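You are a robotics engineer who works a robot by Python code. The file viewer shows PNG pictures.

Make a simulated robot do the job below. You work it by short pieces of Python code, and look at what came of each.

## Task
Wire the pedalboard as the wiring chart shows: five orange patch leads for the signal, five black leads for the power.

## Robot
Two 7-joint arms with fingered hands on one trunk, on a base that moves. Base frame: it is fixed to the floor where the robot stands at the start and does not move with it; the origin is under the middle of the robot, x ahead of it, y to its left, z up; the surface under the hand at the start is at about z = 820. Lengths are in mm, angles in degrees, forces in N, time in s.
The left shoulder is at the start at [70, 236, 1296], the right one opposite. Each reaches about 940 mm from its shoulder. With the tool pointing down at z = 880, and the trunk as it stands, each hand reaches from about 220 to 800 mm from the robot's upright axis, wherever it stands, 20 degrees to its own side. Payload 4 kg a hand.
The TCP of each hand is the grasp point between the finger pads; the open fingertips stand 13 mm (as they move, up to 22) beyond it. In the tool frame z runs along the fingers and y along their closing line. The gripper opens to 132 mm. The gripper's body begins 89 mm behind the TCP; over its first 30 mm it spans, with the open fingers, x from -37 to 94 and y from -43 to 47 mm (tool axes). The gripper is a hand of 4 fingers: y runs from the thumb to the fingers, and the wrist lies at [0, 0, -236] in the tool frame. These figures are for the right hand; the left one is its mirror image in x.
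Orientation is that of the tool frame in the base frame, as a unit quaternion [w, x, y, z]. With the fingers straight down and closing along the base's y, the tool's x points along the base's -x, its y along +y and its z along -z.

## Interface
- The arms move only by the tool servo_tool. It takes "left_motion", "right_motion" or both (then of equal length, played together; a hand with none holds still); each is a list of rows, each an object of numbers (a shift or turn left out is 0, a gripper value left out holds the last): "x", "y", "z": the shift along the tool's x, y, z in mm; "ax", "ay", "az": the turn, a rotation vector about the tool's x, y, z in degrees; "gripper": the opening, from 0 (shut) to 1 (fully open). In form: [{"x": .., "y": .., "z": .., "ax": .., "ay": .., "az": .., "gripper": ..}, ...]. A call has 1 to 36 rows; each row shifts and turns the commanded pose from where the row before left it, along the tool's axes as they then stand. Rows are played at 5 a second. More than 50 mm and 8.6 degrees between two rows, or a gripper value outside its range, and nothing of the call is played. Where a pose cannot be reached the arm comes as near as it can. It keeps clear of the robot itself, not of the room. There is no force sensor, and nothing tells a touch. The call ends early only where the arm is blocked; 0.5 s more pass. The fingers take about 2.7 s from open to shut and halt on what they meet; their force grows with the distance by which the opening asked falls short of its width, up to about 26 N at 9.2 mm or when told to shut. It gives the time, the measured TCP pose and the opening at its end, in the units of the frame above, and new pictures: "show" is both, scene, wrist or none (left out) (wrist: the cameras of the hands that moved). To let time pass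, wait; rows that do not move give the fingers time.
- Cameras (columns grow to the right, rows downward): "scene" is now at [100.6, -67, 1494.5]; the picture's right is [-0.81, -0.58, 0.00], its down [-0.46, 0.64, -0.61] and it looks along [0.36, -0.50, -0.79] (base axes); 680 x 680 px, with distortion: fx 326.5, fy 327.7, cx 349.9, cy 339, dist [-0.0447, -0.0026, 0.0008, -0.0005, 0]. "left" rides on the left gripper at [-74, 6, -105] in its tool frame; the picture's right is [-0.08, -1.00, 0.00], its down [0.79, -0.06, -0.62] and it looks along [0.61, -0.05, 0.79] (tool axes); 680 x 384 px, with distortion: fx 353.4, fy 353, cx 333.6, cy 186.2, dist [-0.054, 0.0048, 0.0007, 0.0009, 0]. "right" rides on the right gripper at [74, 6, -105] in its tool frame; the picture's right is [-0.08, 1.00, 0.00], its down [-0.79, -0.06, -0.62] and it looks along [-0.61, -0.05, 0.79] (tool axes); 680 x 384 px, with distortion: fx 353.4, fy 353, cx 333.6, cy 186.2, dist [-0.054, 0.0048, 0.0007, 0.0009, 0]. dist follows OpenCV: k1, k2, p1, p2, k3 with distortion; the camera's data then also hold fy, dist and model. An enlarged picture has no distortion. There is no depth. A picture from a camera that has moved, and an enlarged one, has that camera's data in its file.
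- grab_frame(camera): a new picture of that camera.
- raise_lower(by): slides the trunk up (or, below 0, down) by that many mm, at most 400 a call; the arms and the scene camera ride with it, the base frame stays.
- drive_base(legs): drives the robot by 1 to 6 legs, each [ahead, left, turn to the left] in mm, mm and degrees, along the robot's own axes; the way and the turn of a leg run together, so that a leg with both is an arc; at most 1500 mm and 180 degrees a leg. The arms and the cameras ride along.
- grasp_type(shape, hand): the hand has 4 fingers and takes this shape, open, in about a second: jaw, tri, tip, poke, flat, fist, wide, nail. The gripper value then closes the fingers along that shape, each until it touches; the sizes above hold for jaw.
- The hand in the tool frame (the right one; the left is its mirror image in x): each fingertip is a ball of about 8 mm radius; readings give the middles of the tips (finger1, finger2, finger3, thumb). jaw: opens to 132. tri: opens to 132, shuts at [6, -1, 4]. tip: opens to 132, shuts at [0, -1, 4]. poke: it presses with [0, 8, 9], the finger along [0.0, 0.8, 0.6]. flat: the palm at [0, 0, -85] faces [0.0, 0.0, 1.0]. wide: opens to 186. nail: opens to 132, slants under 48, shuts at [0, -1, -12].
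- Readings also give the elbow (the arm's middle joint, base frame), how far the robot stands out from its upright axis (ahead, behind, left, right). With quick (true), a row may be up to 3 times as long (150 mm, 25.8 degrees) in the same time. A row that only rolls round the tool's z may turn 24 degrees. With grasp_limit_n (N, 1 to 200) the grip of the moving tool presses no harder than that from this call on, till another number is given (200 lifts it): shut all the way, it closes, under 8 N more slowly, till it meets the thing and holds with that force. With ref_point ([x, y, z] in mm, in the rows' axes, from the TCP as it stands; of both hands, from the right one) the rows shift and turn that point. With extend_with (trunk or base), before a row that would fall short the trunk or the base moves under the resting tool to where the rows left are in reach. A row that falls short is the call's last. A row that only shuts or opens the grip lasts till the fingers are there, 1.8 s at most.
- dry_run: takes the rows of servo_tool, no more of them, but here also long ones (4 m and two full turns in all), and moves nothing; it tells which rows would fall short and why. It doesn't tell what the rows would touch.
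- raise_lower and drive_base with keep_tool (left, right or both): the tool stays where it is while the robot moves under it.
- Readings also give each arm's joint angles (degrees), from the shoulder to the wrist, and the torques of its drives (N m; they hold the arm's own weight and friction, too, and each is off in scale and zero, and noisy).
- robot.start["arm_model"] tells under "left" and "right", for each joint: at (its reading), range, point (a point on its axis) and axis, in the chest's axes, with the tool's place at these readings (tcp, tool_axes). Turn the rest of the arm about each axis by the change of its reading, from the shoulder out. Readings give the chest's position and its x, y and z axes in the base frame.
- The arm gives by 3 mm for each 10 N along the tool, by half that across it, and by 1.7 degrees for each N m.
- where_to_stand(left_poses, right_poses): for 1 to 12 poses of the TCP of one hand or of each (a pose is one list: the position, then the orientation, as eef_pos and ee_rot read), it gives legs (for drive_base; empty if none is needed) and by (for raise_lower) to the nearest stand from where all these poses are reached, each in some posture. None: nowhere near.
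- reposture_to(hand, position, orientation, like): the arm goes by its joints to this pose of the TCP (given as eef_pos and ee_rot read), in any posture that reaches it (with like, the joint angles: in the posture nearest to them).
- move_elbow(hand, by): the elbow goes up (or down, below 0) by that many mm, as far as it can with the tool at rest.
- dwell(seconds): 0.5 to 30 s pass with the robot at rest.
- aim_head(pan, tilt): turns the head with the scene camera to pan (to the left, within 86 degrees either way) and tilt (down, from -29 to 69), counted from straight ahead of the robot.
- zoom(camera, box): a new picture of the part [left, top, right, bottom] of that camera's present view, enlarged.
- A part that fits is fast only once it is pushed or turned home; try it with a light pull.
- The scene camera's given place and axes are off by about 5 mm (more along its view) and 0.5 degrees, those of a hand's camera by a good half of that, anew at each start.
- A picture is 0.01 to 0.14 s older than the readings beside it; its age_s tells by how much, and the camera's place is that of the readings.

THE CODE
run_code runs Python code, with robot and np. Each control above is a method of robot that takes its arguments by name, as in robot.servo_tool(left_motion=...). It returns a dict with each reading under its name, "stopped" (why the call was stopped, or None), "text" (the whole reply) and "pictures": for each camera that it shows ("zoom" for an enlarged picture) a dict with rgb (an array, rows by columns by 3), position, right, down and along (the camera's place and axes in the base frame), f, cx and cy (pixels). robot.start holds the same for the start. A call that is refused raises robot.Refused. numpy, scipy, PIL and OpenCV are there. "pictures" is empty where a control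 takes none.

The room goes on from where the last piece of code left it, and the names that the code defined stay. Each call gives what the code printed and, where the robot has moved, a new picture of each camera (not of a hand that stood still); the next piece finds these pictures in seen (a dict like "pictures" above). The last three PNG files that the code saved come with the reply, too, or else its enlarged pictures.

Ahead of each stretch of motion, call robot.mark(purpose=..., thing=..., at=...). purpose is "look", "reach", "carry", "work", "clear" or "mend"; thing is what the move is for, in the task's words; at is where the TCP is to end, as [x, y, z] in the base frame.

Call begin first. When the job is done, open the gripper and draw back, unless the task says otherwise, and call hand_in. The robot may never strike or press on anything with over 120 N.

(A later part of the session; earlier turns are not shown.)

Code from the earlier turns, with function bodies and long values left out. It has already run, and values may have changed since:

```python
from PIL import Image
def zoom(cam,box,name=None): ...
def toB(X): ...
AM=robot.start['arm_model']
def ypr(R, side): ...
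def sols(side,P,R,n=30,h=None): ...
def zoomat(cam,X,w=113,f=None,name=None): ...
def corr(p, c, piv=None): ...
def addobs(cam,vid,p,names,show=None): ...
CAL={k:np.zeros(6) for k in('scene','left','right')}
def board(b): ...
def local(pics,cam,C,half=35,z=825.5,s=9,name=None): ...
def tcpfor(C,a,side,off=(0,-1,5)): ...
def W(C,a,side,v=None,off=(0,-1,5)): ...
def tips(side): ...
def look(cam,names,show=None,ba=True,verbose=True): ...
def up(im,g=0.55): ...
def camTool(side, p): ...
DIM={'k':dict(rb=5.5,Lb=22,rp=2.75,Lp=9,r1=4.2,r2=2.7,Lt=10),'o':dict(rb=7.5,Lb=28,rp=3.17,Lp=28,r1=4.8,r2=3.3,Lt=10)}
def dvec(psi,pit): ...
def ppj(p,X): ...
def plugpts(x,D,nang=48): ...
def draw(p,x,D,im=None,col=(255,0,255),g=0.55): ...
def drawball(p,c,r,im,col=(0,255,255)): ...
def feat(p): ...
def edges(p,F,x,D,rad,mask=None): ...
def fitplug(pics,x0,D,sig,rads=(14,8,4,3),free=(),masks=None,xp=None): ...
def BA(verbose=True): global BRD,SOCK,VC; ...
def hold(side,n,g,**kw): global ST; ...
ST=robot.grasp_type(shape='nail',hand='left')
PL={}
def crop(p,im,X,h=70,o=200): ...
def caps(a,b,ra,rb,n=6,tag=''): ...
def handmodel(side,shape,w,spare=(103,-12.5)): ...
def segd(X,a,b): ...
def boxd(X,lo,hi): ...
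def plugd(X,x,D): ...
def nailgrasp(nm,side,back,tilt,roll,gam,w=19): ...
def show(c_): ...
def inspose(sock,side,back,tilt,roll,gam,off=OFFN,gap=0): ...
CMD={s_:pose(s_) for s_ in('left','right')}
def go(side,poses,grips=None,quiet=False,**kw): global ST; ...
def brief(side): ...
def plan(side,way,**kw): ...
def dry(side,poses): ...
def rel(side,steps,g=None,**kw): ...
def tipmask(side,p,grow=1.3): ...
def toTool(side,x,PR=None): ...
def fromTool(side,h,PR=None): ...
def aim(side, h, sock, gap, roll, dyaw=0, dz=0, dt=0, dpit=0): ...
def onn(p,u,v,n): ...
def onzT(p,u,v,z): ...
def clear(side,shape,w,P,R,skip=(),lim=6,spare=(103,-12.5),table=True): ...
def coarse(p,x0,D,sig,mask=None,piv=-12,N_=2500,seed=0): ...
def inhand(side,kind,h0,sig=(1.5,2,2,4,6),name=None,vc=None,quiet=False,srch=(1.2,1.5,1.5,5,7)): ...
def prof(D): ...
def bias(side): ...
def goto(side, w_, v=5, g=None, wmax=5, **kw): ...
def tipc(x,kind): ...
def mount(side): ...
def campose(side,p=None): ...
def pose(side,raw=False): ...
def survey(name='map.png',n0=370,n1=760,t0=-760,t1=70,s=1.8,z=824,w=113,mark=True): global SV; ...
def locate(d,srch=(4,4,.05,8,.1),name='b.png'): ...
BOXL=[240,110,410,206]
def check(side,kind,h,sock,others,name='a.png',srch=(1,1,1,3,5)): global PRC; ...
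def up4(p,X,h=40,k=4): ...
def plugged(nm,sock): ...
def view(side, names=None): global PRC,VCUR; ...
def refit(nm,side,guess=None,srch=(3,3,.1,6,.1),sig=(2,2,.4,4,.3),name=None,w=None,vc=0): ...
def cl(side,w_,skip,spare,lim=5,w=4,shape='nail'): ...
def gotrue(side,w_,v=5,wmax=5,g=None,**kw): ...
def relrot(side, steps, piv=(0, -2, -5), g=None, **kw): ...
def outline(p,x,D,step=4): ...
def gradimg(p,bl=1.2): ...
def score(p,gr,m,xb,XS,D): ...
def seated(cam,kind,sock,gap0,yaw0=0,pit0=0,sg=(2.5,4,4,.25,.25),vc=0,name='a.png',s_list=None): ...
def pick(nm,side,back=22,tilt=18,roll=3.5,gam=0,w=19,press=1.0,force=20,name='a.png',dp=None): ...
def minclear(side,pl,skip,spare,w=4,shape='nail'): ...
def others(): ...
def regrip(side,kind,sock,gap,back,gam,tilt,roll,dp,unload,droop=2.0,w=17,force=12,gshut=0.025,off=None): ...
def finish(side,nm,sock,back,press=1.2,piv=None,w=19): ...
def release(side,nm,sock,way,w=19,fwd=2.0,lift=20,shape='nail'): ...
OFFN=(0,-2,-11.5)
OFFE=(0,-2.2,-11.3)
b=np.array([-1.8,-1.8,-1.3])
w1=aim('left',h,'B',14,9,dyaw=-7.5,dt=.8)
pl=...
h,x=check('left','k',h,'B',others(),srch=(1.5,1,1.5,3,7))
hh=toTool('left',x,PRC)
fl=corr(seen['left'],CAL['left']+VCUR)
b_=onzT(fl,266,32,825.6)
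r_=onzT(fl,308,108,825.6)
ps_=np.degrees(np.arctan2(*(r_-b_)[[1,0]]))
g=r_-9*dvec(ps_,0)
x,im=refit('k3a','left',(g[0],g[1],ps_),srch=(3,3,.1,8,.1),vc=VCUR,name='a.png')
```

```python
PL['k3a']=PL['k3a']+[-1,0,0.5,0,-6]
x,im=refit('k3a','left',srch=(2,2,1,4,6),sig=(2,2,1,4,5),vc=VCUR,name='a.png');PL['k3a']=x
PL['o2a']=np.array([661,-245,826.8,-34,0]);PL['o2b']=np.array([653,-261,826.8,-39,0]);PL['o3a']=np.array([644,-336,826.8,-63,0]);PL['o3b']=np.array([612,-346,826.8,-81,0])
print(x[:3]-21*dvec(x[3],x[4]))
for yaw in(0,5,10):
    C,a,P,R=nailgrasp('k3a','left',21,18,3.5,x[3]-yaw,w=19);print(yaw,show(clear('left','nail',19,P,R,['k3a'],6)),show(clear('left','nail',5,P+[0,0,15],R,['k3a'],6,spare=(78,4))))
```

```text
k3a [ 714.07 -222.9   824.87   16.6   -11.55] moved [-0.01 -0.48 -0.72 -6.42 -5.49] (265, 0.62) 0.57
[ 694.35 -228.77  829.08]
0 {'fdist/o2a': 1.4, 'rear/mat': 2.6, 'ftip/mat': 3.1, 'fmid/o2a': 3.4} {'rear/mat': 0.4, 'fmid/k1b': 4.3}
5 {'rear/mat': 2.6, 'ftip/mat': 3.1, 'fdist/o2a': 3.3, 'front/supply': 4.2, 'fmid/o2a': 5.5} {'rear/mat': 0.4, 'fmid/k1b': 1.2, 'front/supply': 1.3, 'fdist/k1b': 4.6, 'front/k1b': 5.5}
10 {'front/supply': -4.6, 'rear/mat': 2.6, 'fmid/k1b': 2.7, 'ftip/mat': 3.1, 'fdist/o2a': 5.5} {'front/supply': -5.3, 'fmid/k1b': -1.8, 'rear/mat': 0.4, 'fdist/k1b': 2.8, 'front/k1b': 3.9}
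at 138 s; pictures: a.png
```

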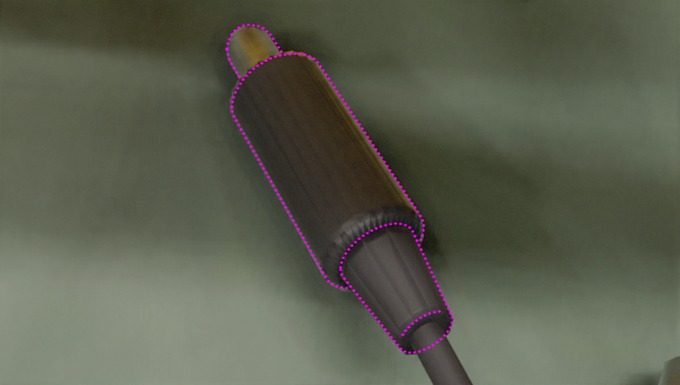

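```python
C,a,P,R=nailgrasp('k3a','left',21,18,3.5,x[3]-1,w=20);C[:2]=(x[:3]-20.5*dvec(x[3],x[4]))[:2];dp=PRC[0]-CMD['left'][0];dp[0]=-0.8
robot.mark(purpose='mend',thing='dropped black plug for B',at=list(toB(P)))
pl=plan('left',[W([700,-211,860]-dp,(-4,15,-6),'left',8,OFFN),W(C+[0,3,13]-dp,a,'left',8,OFFN),W(C+[0,0,-.5]-dp,a,'left',5,OFFN)]);print(len(pl),minclear('left',pl,['k3a'],(103,-12),20))
go('left',pl,[20/132]*len(pl),grasp_limit_n=5);za=up(zoom('left',BOXL)['rgb'])
hold('left',2,0.025,grasp_limit_n=5);zb=up(zoom('left',BOXL)['rgb'])
h,x,im=inhand('left','k',toTool('left',np.r_[x[:3]+[0,-2,0],10,x[4]]),srch=(2,2,1.5,7,7));Image.fromarray(np.vstack([np.hstack([za,zb]),im])).save('a.png')
```

```text
9 [1.1, 3.1, 4.2, 3.9, 1.5, 2.0, 3.7, 4.5, 2.0]
left t=140.4 [ 697.72 -231.32  820.31] [ 0.82 17.85 -3.66] err [-1.5  -1.37  0.23] w 19.9 q [67, 22, -107, 77, -45, -27, 50]
left t=141.7 [ 697.65 -232.43  819.14] [ 0.87 17.76 -3.67] err [-1.57 -2.48 -0.94] w 8.2 q [67, 22, -107, 77, -45, -27, 50]
in hand [18.24 -5.61 -0.1 ] yaw/tilt -11.3 30.5 world [ 714.9  -226.21  824.43   11.62  -13.22] (214, 0.55) score 0.33
at 142 s; pictures: scene, left, a.png
```

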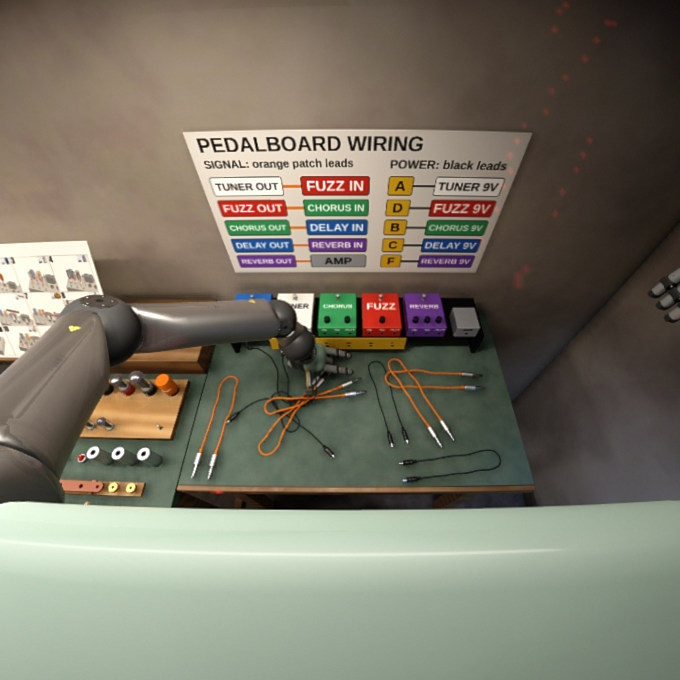

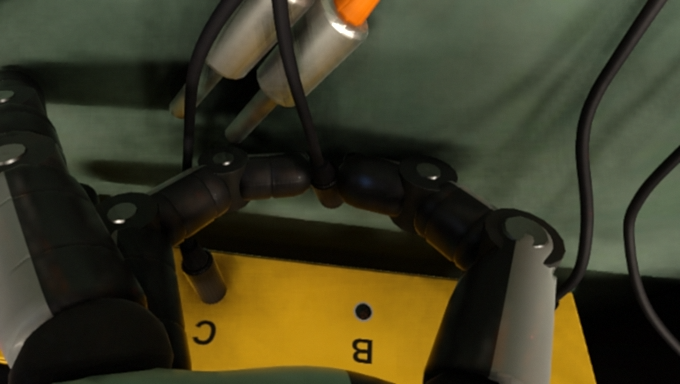

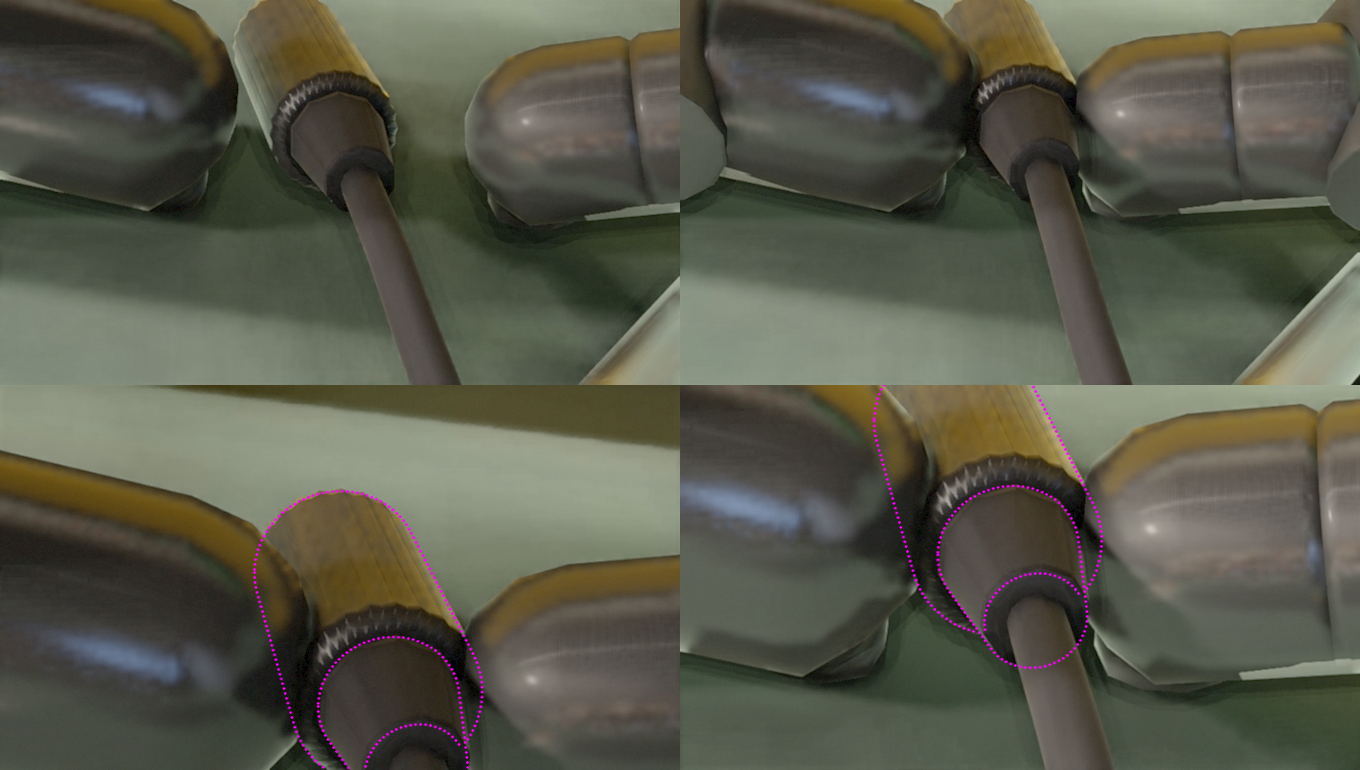

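```python
robot.mark(purpose='carry',thing='black power lead to socket B',at=list(toB([712,-209,855])))
b=np.array([-1.,-1.6,-1.5]);w1=aim('left',h,'B',13.5,8);print(w1,cl('left',aim('left',h,'B',0,8),['k3a'],(78,4),w=8))
P,R=CMD['left'];pl=plan('left',[(P+[-1,2,9],*ypr(R,'left'),5),(P+[0,16,25],-6,25,-6,8),(w1[0]-b,*w1[1:],7)],wmax=5);print(len(pl),minclear('left',pl,['k3a'],(85,0),8))
go('left',pl,grasp_limit_n=10)
h,x=check('left','k',h,'B',others(),srch=(1.5,1.5,1.5,5,7));print(ST['left_joint torques'])
```

```text
(array([ 707.06, -211.71,  854.43]), np.float64(-11.643797968850215), np.float64(32.12013929578292), -8) {'tmid/k2a': 0.7, 'front/supply': 2.5}
8 [-7.3, -2.7, 3.0, 7.3, 9.1, 6.8, 4.1, 3.7]
left t=143.9 [ 706.32 -212.14  853.61] [-11.85  32.24  -7.84] err [-1.74 -2.02 -2.32] w 6.1 q [68, 35, -114, 92, -20, -32, 30]
h [20.15 -7.52 -0.14] yaw/tilt -12.1 39.2 | tip [-2.47  0.87 -0.32] front [-11.57   0.95   1.  ] yaw,pitch -0.5 -8.3 obs 4 true-cmd [-0.98 -2.24 -1.42]
[18.62, 1.56, 7.42, 1.65, 1.17, -0.1, 0.0]
at 144 s; pictures: scene, left, a.png
```

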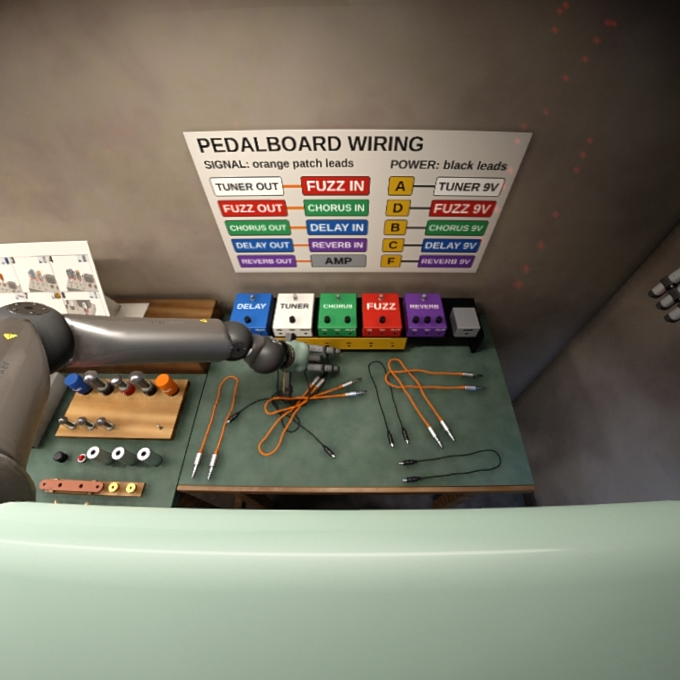

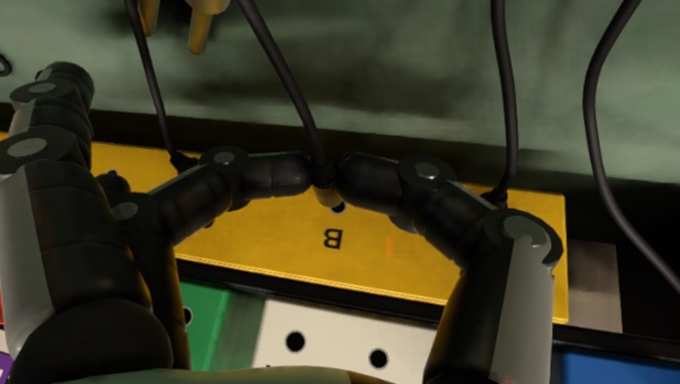

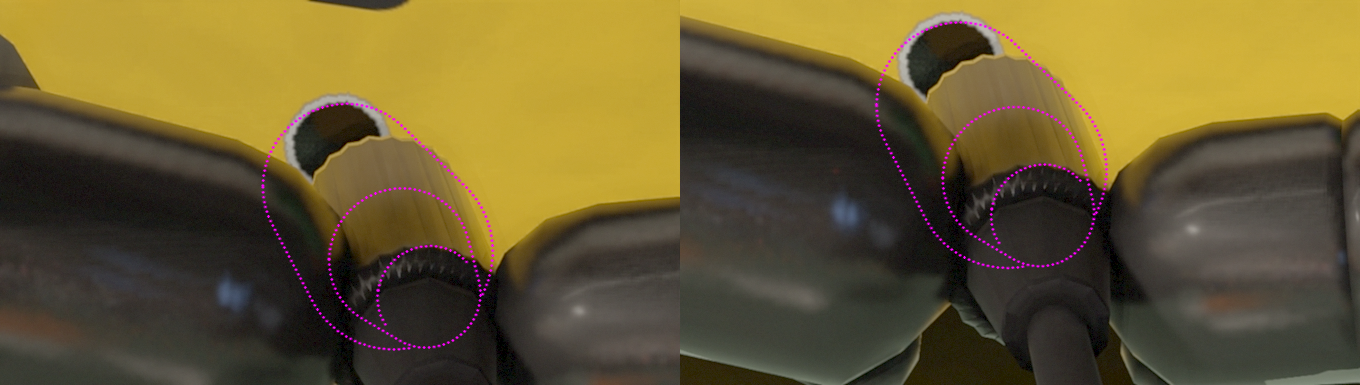

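```python
def hdir(side,yaw,tilt):
    y=np.sin(np.radians(yaw));c=np.sqrt(1-y*y);return np.array([(1 if side=='left' else -1)*c*np.cos(np.radians(tilt)),y,c*np.sin(np.radians(tilt))])
h=(np.array([18.24,-5.61,-0.1]),hdir('left',-11.3,30.5))
h,x=check('left','k',h,'B',others(),srch=(.5,.7,.6,2,2));print(ST['left_fingertips'])
```

```text
h [17.6  -4.65 -0.4 ] yaw/tilt -8.9 31.9 | tip [-5.49 -1.98  0.23] front [-14.67  -1.54   0.37] yaw,pitch -2.8 -0.9 obs 4 true-cmd [-1.12 -2.24 -1.35]
[[-23.5, 85.9, -0.4], [-1.1, 9.6, -11.6], [23.2, 85.1, 0.1], [-0.2, -13.6, -13.2]]
at 144 s; pictures: a.png
```

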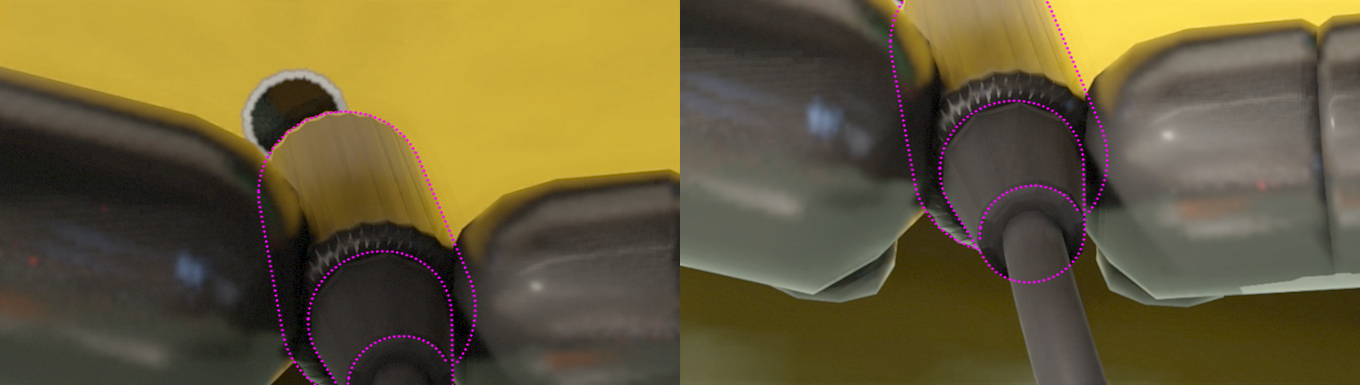

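```python
robot.mark(purpose='work',thing='black plug into socket B',at=list(toB(CMD['left'][0]+[14,0,0])))
w1=aim('left',h,'B',11.5,6,dyaw=-2.3,dt=.25);print(cl('left',aim('left',h,'B',0,6,dyaw=-2.3),['k3a'],(78,4),w=7))
gotrue('left',w1,v=3,wmax=3)
relrot('left',[(2,0,0,0,0),(2,0,0,0,0),(2,-.2,0,0,0),(1.5,-.4,.2,0,0)],piv=OFFE)
dp=view('left');x,y,im=seated('left','k','B',5.5,-2.3,0,sg=(1.5,2,2,.25,.25),vc=VCUR);hh=toTool('left',x,PRC);print(hh,ST['left_joint torques'])
```

```text
{'front/supply': 1.4, 'tmid/k2a': 1.6}
left t=144.7 [ 709.49 -210.43  853.1 ] [-11.28  32.48  -5.96] err [-1.92 -2.25 -2.11] w 6.1 q [68, 34, -114, 91, -21, -34, 30]
left t=145.9 [ 716.47 -211.45  852.8 ] [-11.26  32.57  -5.89] err [-2.44 -2.67 -2.62] w 6.6 q [69, 33, -114, 90, -21, -33, 31]
obs 2 true-cmd [-2.1  -2.29 -2.13]
B gap 5.38 yaw -0.7 pitch 2.0 off [-0.03 -0.09] score 0.18
(array([17.38, -4.96, -0.86]), array([ 0.86, -0.17,  0.48])) [19.57, 1.81, 8.0, 0.75, 1.66, -0.5, -0.04]
at 146 s; pictures: scene, left, a.png
```

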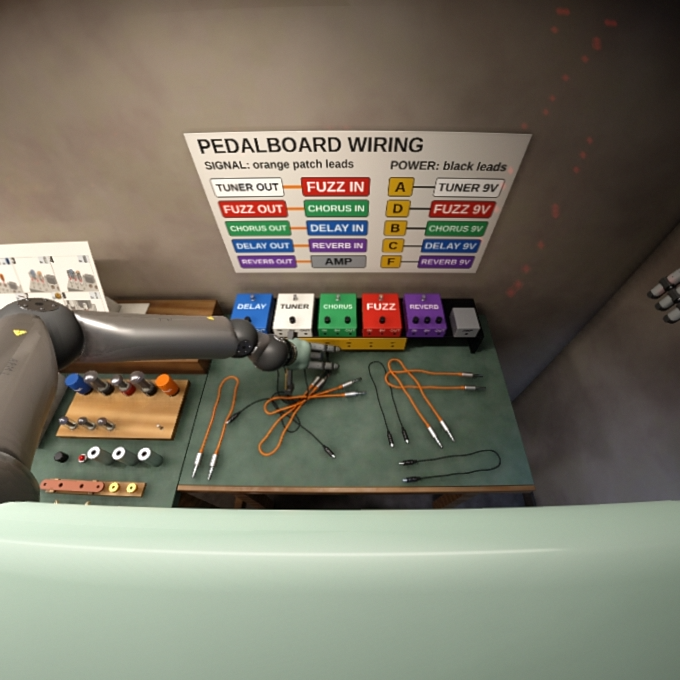

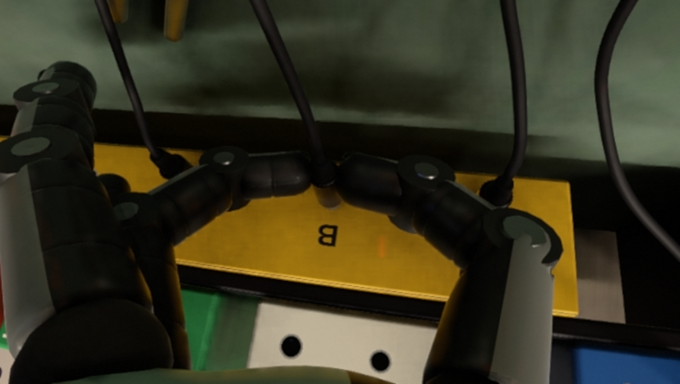

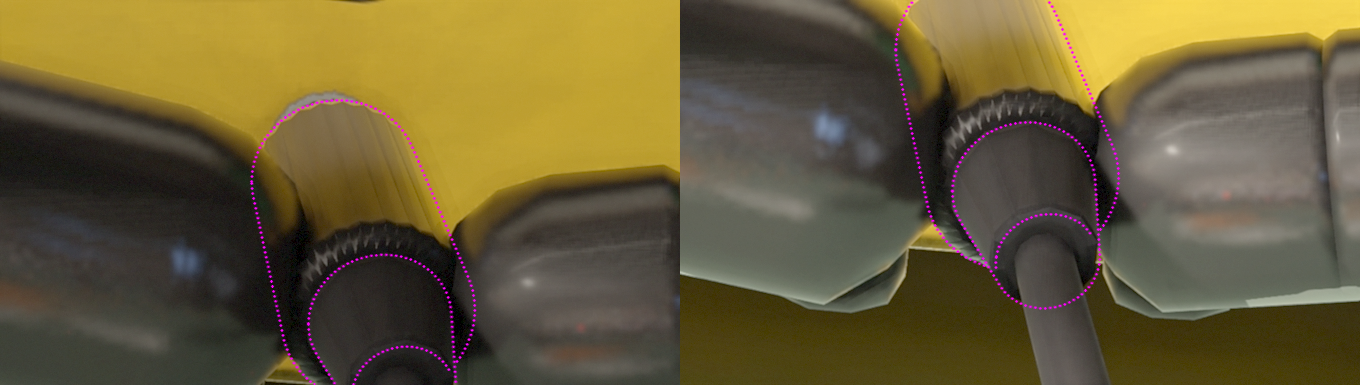

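```python
relrot('left',[(2,-.2,.7,0,0),(2,-.3,.5,0,0),(2,0,0,-.5,0),(2,0,0,0,0),(1.8,0,0,0,0)],piv=OFFE,grasp_limit_n=14)
dp=view('left');x,y,im=seated('left','k','B',0.8,0,0,sg=(2,2,2,.25,.25),vc=VCUR);hh=toTool('left',x,PRC);print(hh,cl('left',(PRC[0],*ypr(PRC[1],'left')),['k3a'],ST['left_fingertips'][2][1:],lim=6,w=6),ST['left_joint torques'])
```

```text
left t=147.4 [ 724.56 -209.64  853.35] [-11.83  32.16  -5.77] err [-4.11 -0.31 -3.26] w 6.6 q [69, 33, -114, 88, -22, -31, 30]
obs 2 true-cmd [-4.24 -0.95 -2.98]
B gap -0.36 yaw -2.2 pitch -0.5 off [0.24 0.04] score 0.19
(array([15.88, -4.17, -1.83]), array([ 0.84, -0.16,  0.52])) {'front/supply': -0.4, 'tmid/k2a': 1.8, 'tmid/supply': 4.9, 'tdist/supply': 5.3} [22.94, 2.23, 9.56, -0.9, 2.31, -0.89, -0.09]
at 147 s; pictures: scene, left, a.png
```

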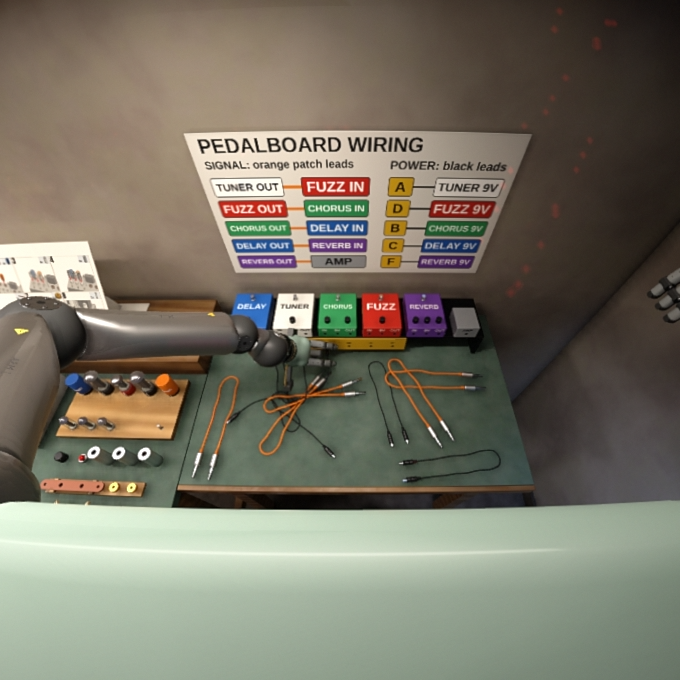

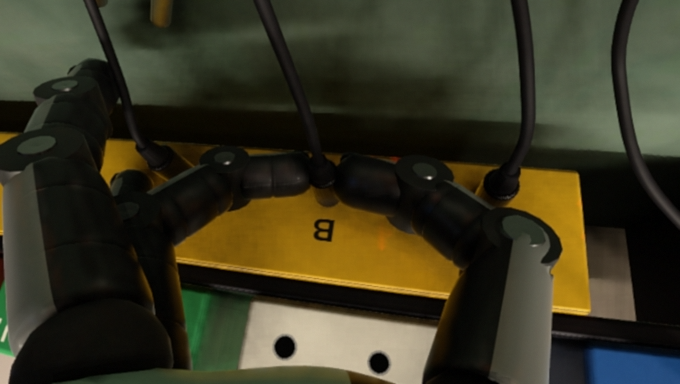

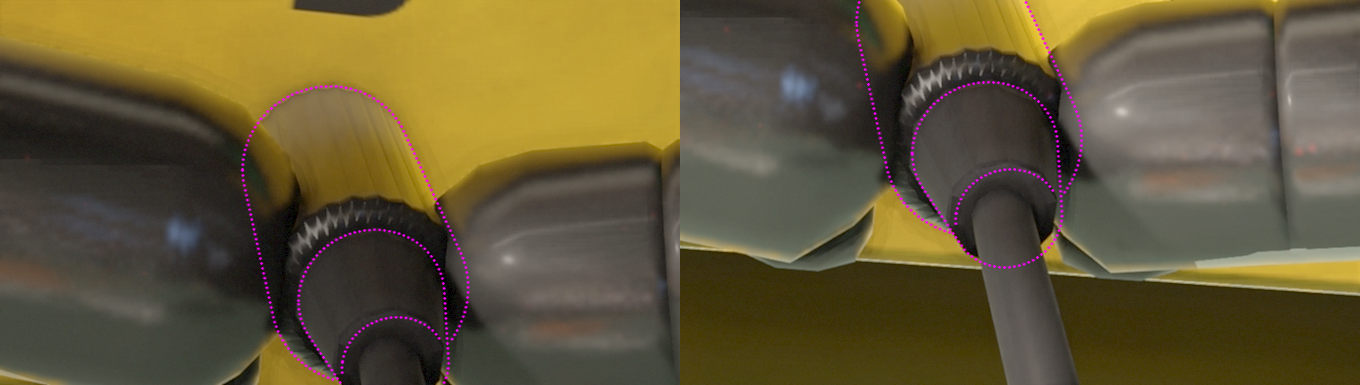

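```python
relrot('left',[(-3.3,0,-.5,0,0),(-3.3,0,0,0,0)],piv=OFFE);print(ST['left_joint torques'])
dp=view('left');x,y,im=seated('left','k','B',0.3,0,0,sg=(2,2,2,.25,.25),vc=VCUR)
if y[0]<1.5:
    release('left','k3a','B',[([660,-190,925],5,20,-6,20)],w=17)
    locate({'k2b':None,'k3b':None})
    for yaw in(135,120,105):
        C,a,P,R=nailgrasp('k2b','left',21,14,3,PL['k2b'][3]-yaw);s=sols('left',P,R,25)
        pl=plan('left',[([590,-110,930],60,18,-5,30),W(C+[0,0,34],a,'left',22,OFFN),W(C,a,'left',22,OFFN)])
        print(yaw,show(clear('left','nail',19,P,R,['k2b'],4)),len(s),[(m.round(),q.round().tolist()) for m,q,e in s[:2]],len(pl),dry('left',pl))
```

```text
left t=148.3 [ 721.97 -210.5   854.48] [-11.71  32.42  -5.92] err [-0.11 -1.17 -1.63] w 5.8 q [69, 33, -114, 89, -21, -32, 30]
[17.53, 1.97, 6.4, 2.33, 0.58, 0.07, -0.05]
obs 2 true-cmd [ 0.6  -1.2  -1.85]
B gap -0.72 yaw -1.6 pitch -0.1 off [0.16 0.01] score 0.24
left t=149.3 [ 721.86 -210.05  854.49] [-11.76  32.33  -5.9 ] err [-2.21 -0.72 -1.62] w 16.0 q [69, 33, -114, 88, -22, -32, 30]
7 every row is in reach [2.1, 6.5, 13.0, 27.8, 30, 30, 30]
left t=151.1 [ 659.17 -191.39  923.56] [ 5.03 20.24 -6.01] err [-0.83 -1.39 -1.44] w 16.2 q [74, 37, -104, 103, -55, -34, 65]
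k2b [537.32 -25.63 825.65 136.57   0.12] (67, 0.5) 0.72
k3b [ 452.85 -288.26  825.67 -135.18    0.09] (66, 0.5) 0.78
135 {'ftip/mat': 2.8, 'rear/mat': 3.1} 11 [(np.float64(13.0), [2.0, 9.0, -5.0, 92.0, -11.0, -102.0, 61.0]), (np.float64(13.0), [3.0, 14.0, -16.0, 92.0, 20.0, -102.0, 40.0])] 20 left hand would fall short: row 14, 15, 16, 17 (row 14: joint 5, 7 at its end (1 is at the shoulder); short by 4.0 mm and 3.0 degrees; another posture of the arm reaches the last pose; with extend_with the robot looks for a place from which the rows are in reach)
120 {'ftip/mat': 2.8, 'rear/mat': 3.1} 16 [(np.float64(15.0), [0.0, 9.0, -4.0, 94.0, -25.0, -100.0, 58.0]), (np.float64(15.0), [3.0, 16.0, -22.0, 93.0, 31.0, -100.0, 20.0])] 18 every row is in reach
105 {'ftip/mat': 2.8, 'rear/mat': 3.1} 18 [(np.float64(19.0), [-1.0, 16.0, -17.0, 97.0, 10.0, -96.0, 22.0]), (np.float64(19.0), [-2.0, 15.0, -15.0, 97.0, 6.0, -96.0, 25.0])] 16 every row is in reach
at 151 s; pictures: scene, left, a.png, b.png
```

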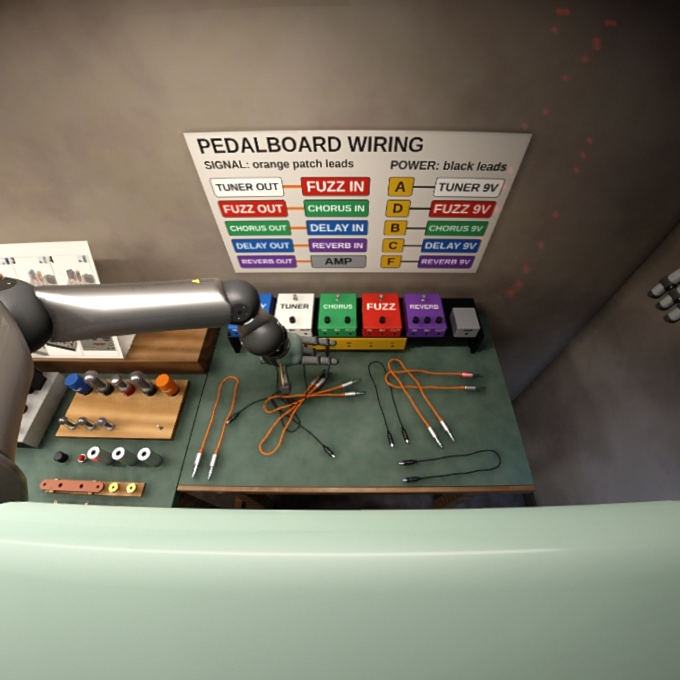

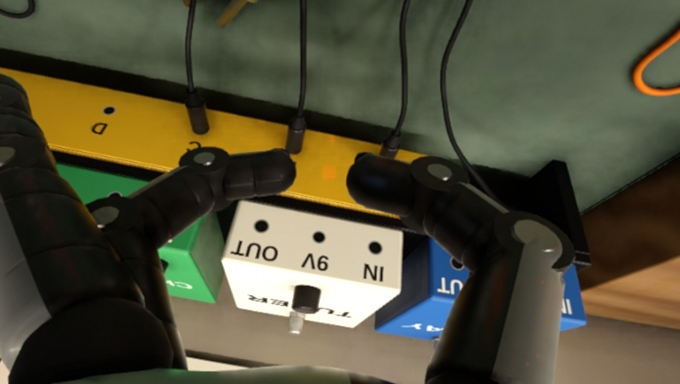

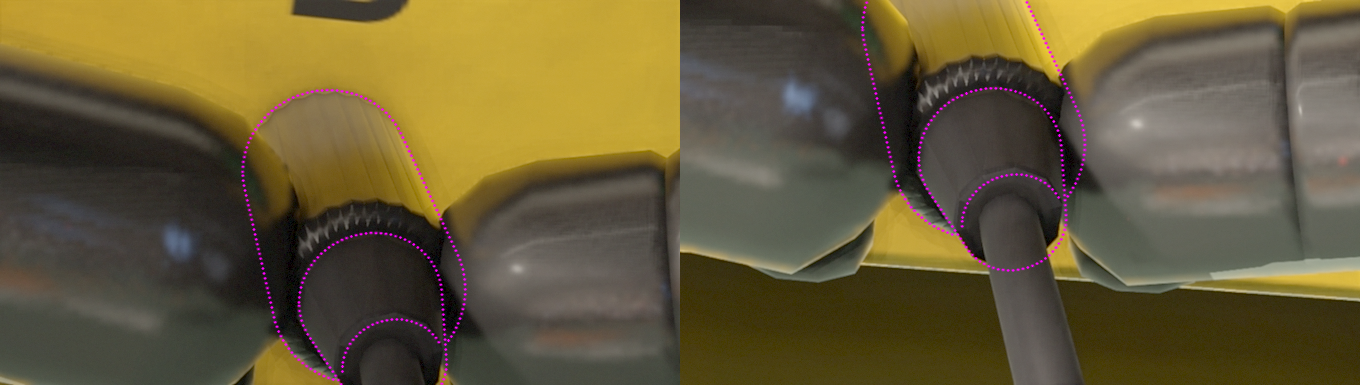

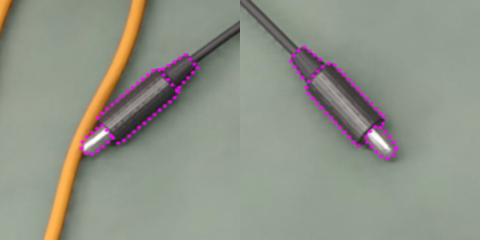

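```python
import inspect
survey('map.png')
Image.fromarray(robot.grab_frame(camera='scene')['pictures']['scene']['rgb']).save('a.png')
```

```text
at 151 s; pictures: map.png, a.png
```

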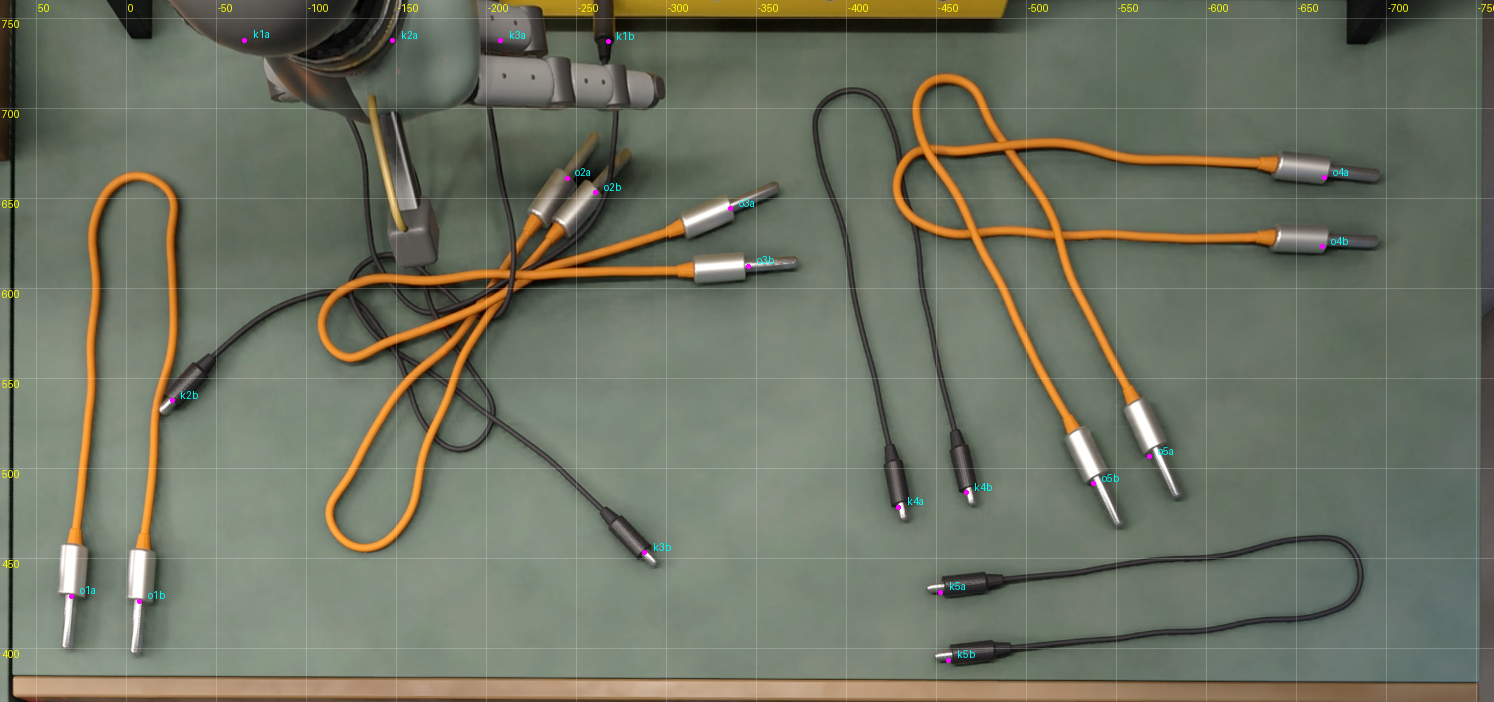

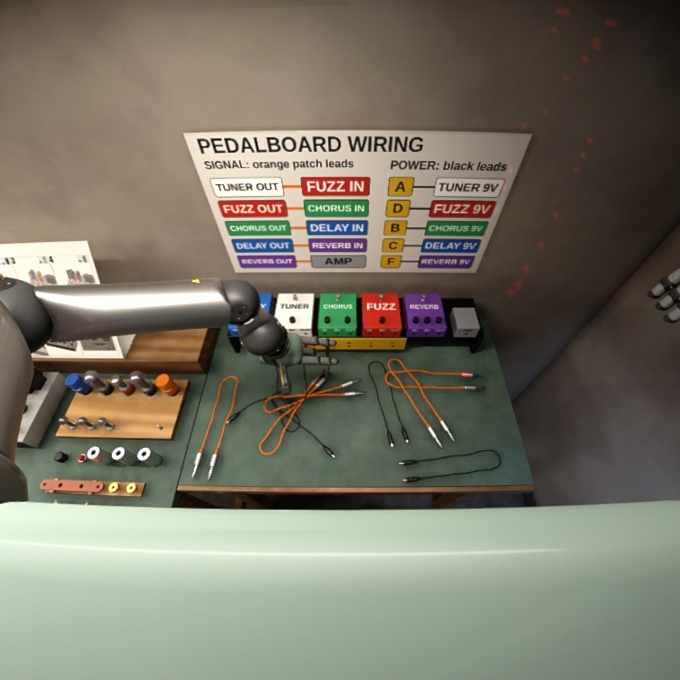

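```python
print(np.array(AM['left']['range']).tolist(),np.array(AM['right']['range']).tolist())
locate({'k2b':None})
side='left';C,a,P,R=nailgrasp('k2b',side,22,14,3.5,PL['k2b'][3]-113,20)
pl=plan(side,[([600,-115,925],58,17,-5,32),W(C+[0,0,34],a,side,20,OFFN)])
print(len(pl),dry(side,pl),minclear(side,pl,[],(103,-12),20))
robot.mark(purpose='reach',thing='free plug of the black lead from A',at=[float(v) for v in toB(P)])
go(side,pl,[20/132]*len(pl))
x,im=refit('k2b',side,name='a.png')
```

```text
[[-66.0, 170.0], [-23.0, 147.0], [-147.0, 147.0], [2.0, 144.0], [-84.0, 84.0], [-115.0, 115.0], [-172.0, 172.0]] [[-66.0, 170.0], [-23.0, 147.0], [-147.0, 147.0], [2.0, 144.0], [-84.0, 84.0], [-115.0, 115.0], [-172.0, 172.0]]
k2b [537.31 -25.65 825.65 136.62   0.17] (67, 0.5) 0.73
15 every row is in reach [30, 30, 30, 30, 30, 30, 30, 30, 30, 24.4, 19.9, 30, 30, 30, 27.7]
left t=154.6 [554.4  -39.14 851.47] [112.76  14.32  -3.32] err [-0.28 -1.99 -1.68] w 18.9 q [73, 38, -113, 95, -72, -22, 173]
k2b [537.54 -27.72 825.46 137.35   0.46] moved [ 0.22 -2.07 -0.19  0.73  0.29] (250, 0.46) 0.67
at 155 s; pictures: scene, left, b.png, a.png
```

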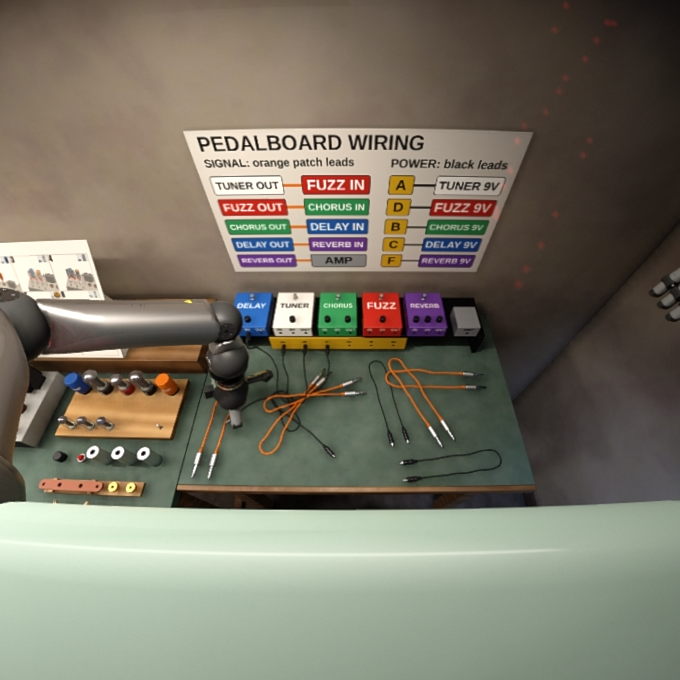

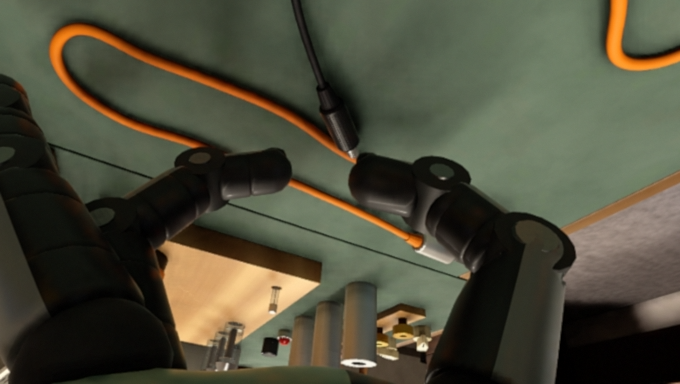

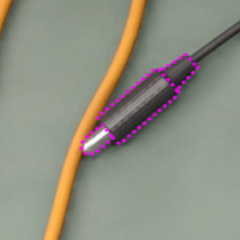

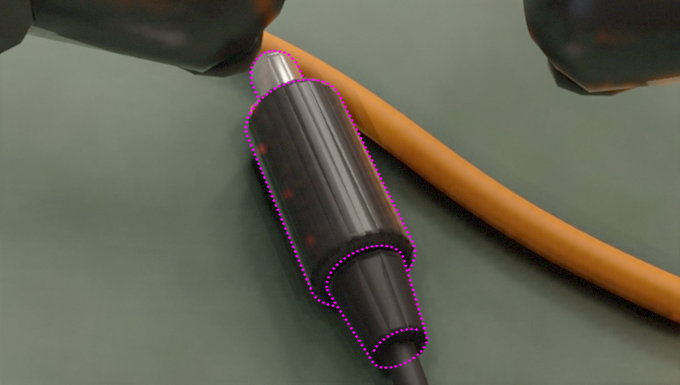

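```python
PL['k2b']=x
h=pick('k2b',side,back=22,tilt=14,roll=3.5,gam=x[3]-111.5,w=21,press=1.0,force=18)
```

```text
left t=156.2 [555.48 -38.39 819.85] [111.45  14.32  -3.77] err [ 0.01 -1.32  0.16] w 19.7 q [70, 36, -114, 90, -68, -24, 169]
left t=157.9 [556.17 -37.7  819.4 ] [111.47  14.23  -4.07] err [ 0.7  -0.64 -0.29] w 4.9 q [70, 37, -114, 91, -68, -24, 169]
left t=159.1 [554.29 -38.65 835.56] [111.51  14.33  -3.71] err [-1.18 -1.59 -2.13] w 3.5 q [71, 38, -113, 93, -70, -24, 171]
left t=159.8 [554.06 -38.18 835.29] [111.54  14.34  -3.72] err [-1.41 -1.12 -2.4 ] w 2.5 q [71, 38, -113, 93, -70, -24, 170]
in hand [ 18.76 -10.8   -9.68] yaw/tilt -7.9 10.0 world [537.4  -27.8  848.58 119.72   3.77] (179, 0.51) score 0.14
at 160 s; pictures: scene, left, a.png
```

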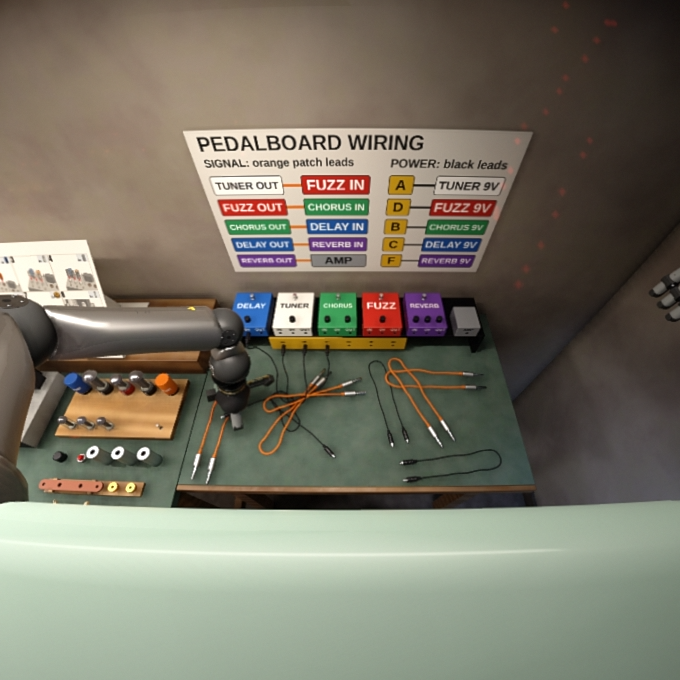

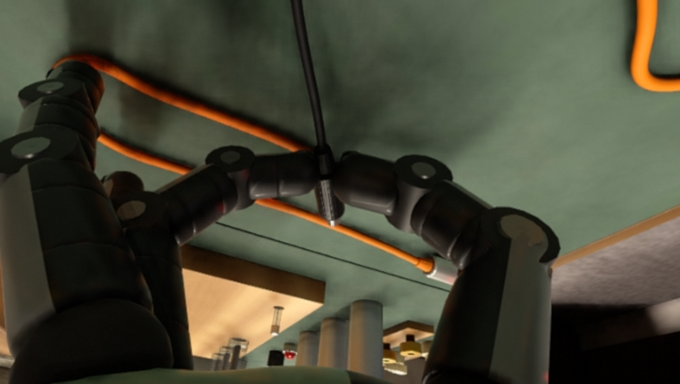

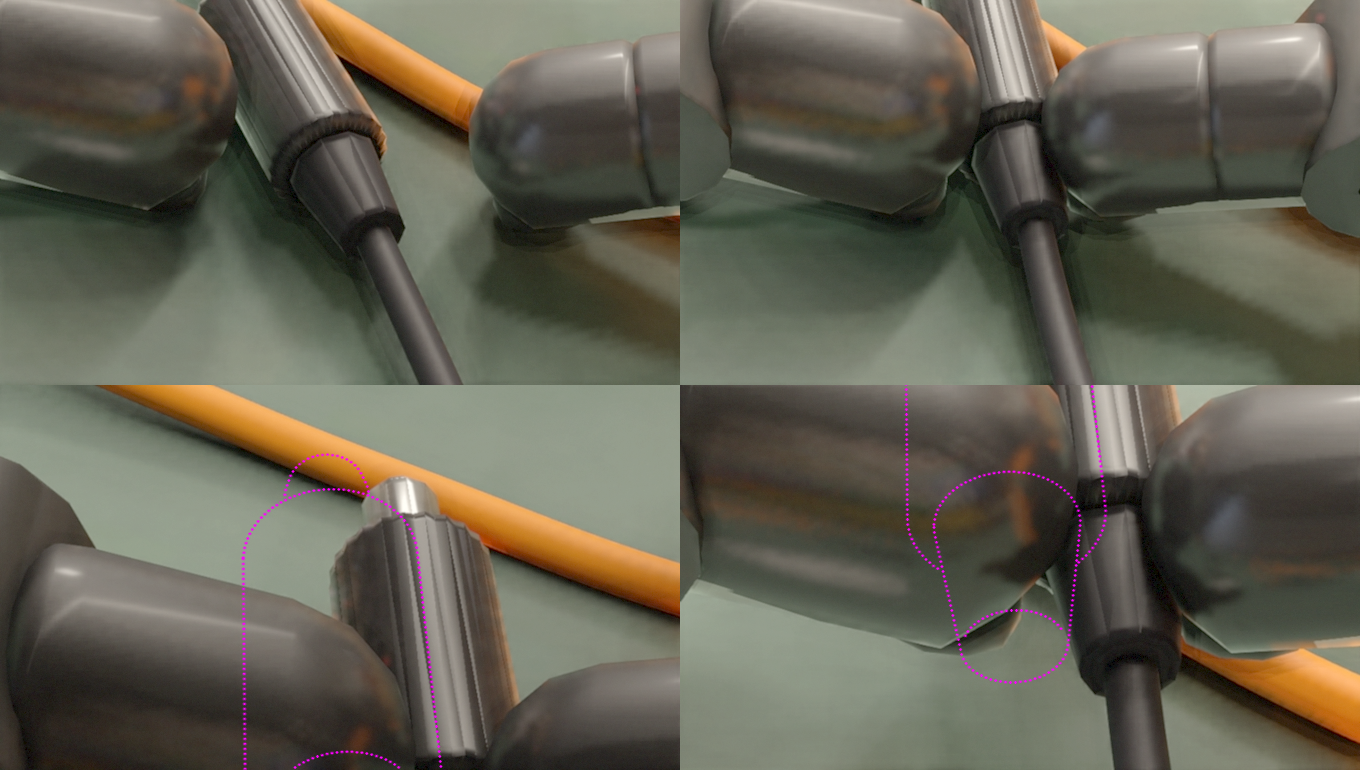

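```python
h,x,im=inhand(side,'k',(np.array([26,-3,-2.]),hdir(side,-2,16)),sig=(3,3,3,6,8),srch=(2.5,1.5,2.5,4,8),name='a.png')
print(ST['left_fingertips'])
Image.fromarray(corr(zoomat('scene',x[:3]),CAL['scene'])['rgb']).save('b.png')
```

```text
in hand [28.39 -5.78  3.58] yaw/tilt -3.8 35.3 world [538.06 -13.98 838.48 114.18 -21.09] (304, 0.56) score 0.31
[[-23.1, 82.4, 0.9], [-0.4, 7.6, -11.4], [22.4, 81.0, 1.3], [-0.6, -13.1, -11.5]]
at 160 s; pictures: a.png, b.png
```

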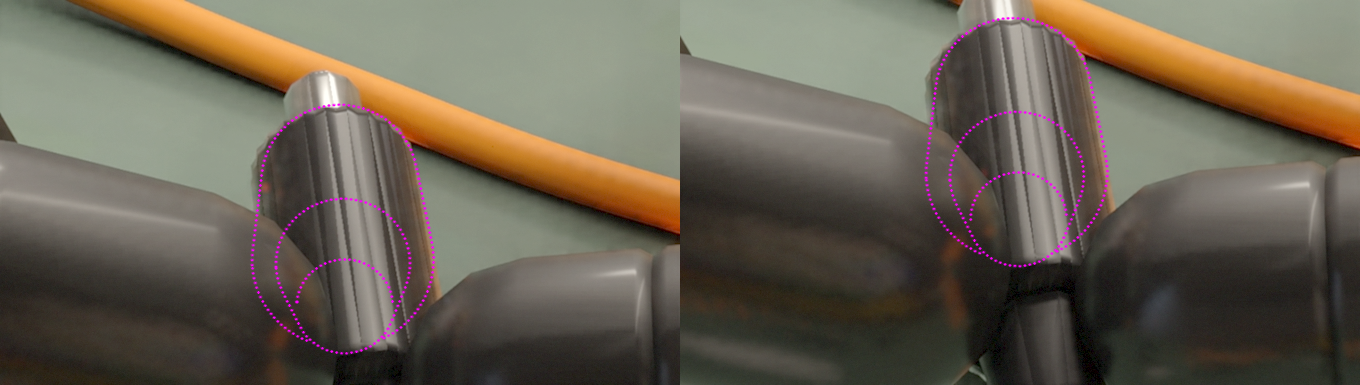

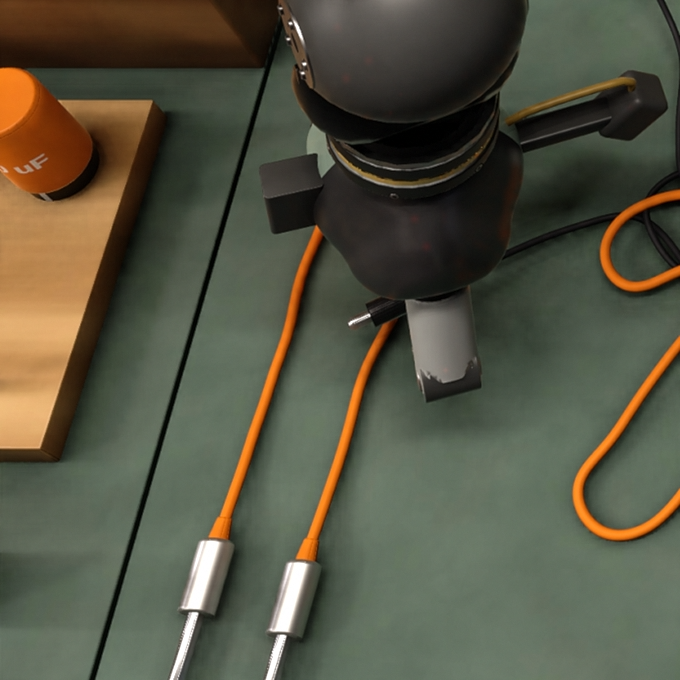

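```python
def multifit(side,kind,backs,tilts,zs=(-7,),yaws=(0,),y0=-2.5,name='a.png',vc=0,w=None,srch=(1.2,.8,1.2,3,4),nshow=2):
    D=DIM[kind];cal=CAL[side]+vc;sx=1 if side=='left' else -1;f=corr(robot.grab_frame(camera=side)['pictures'][side],cal)
    P,R=pose(side);pw=corr(zoomat(side,P+R@np.array([sx*(8 if kind=='k' else 14),y0,-5]),w or (200 if kind=='k' else 260),f),cal);m=tipmask(side,pw,0.3);out=[]
    for b in backs:
        for tl in tilts:
            for z_ in zs:
                for yw in yaws:
                    d=hdir(side,yw,tl);x0=fromTool(side,(np.array([0,y0,z_])+b*d,d));x1,top=coarse(pw,x0,D,srch,m,piv=-b,N_=900);out.append((top,x1))
    out.sort(key=lambda o:-o[0])
    for top,x1 in out[:5]:
        h=toTool(side,x1);s=h[0][0]/h[1][0];print('%.3f'%top,'back %.1f'%s,'axis at pinch',(h[0]-s*h[1])[1:],'yaw/tilt %.1f %.1f'%(np.degrees(np.arcsin(h[1][1])),np.degrees(np.arctan2(h[1][2],abs(h[1][0])))))
    if name:Image.fromarray(np.hstack([up(pw['rgb']),draw(pw,out[0][1],D)[::-1,::-1]])).save(name)
    return toTool(side,out[0][1])
h=multifit(side,'k',(22,25,28),(10,18,26),(-10,-7))
```

```text
0.379 back 22.2 axis at pinch [-2.01 -8.32] yaw/tilt -9.5 9.5
0.359 back 24.9 axis at pinch [-1.92 -6.54] yaw/tilt -9.4 10.2
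0.316 back 29.5 axis at pinch [ -3.41 -11.69] yaw/tilt -4.3 26.1
0.309 back 28.3 axis at pinch [-2.19 -5.61] yaw/tilt -7.8 13.1
0.305 back 25.1 axis at pinch [-2.81 -6.87] yaw/tilt -7.1 11.1
at 160 s; pictures: a.png
```

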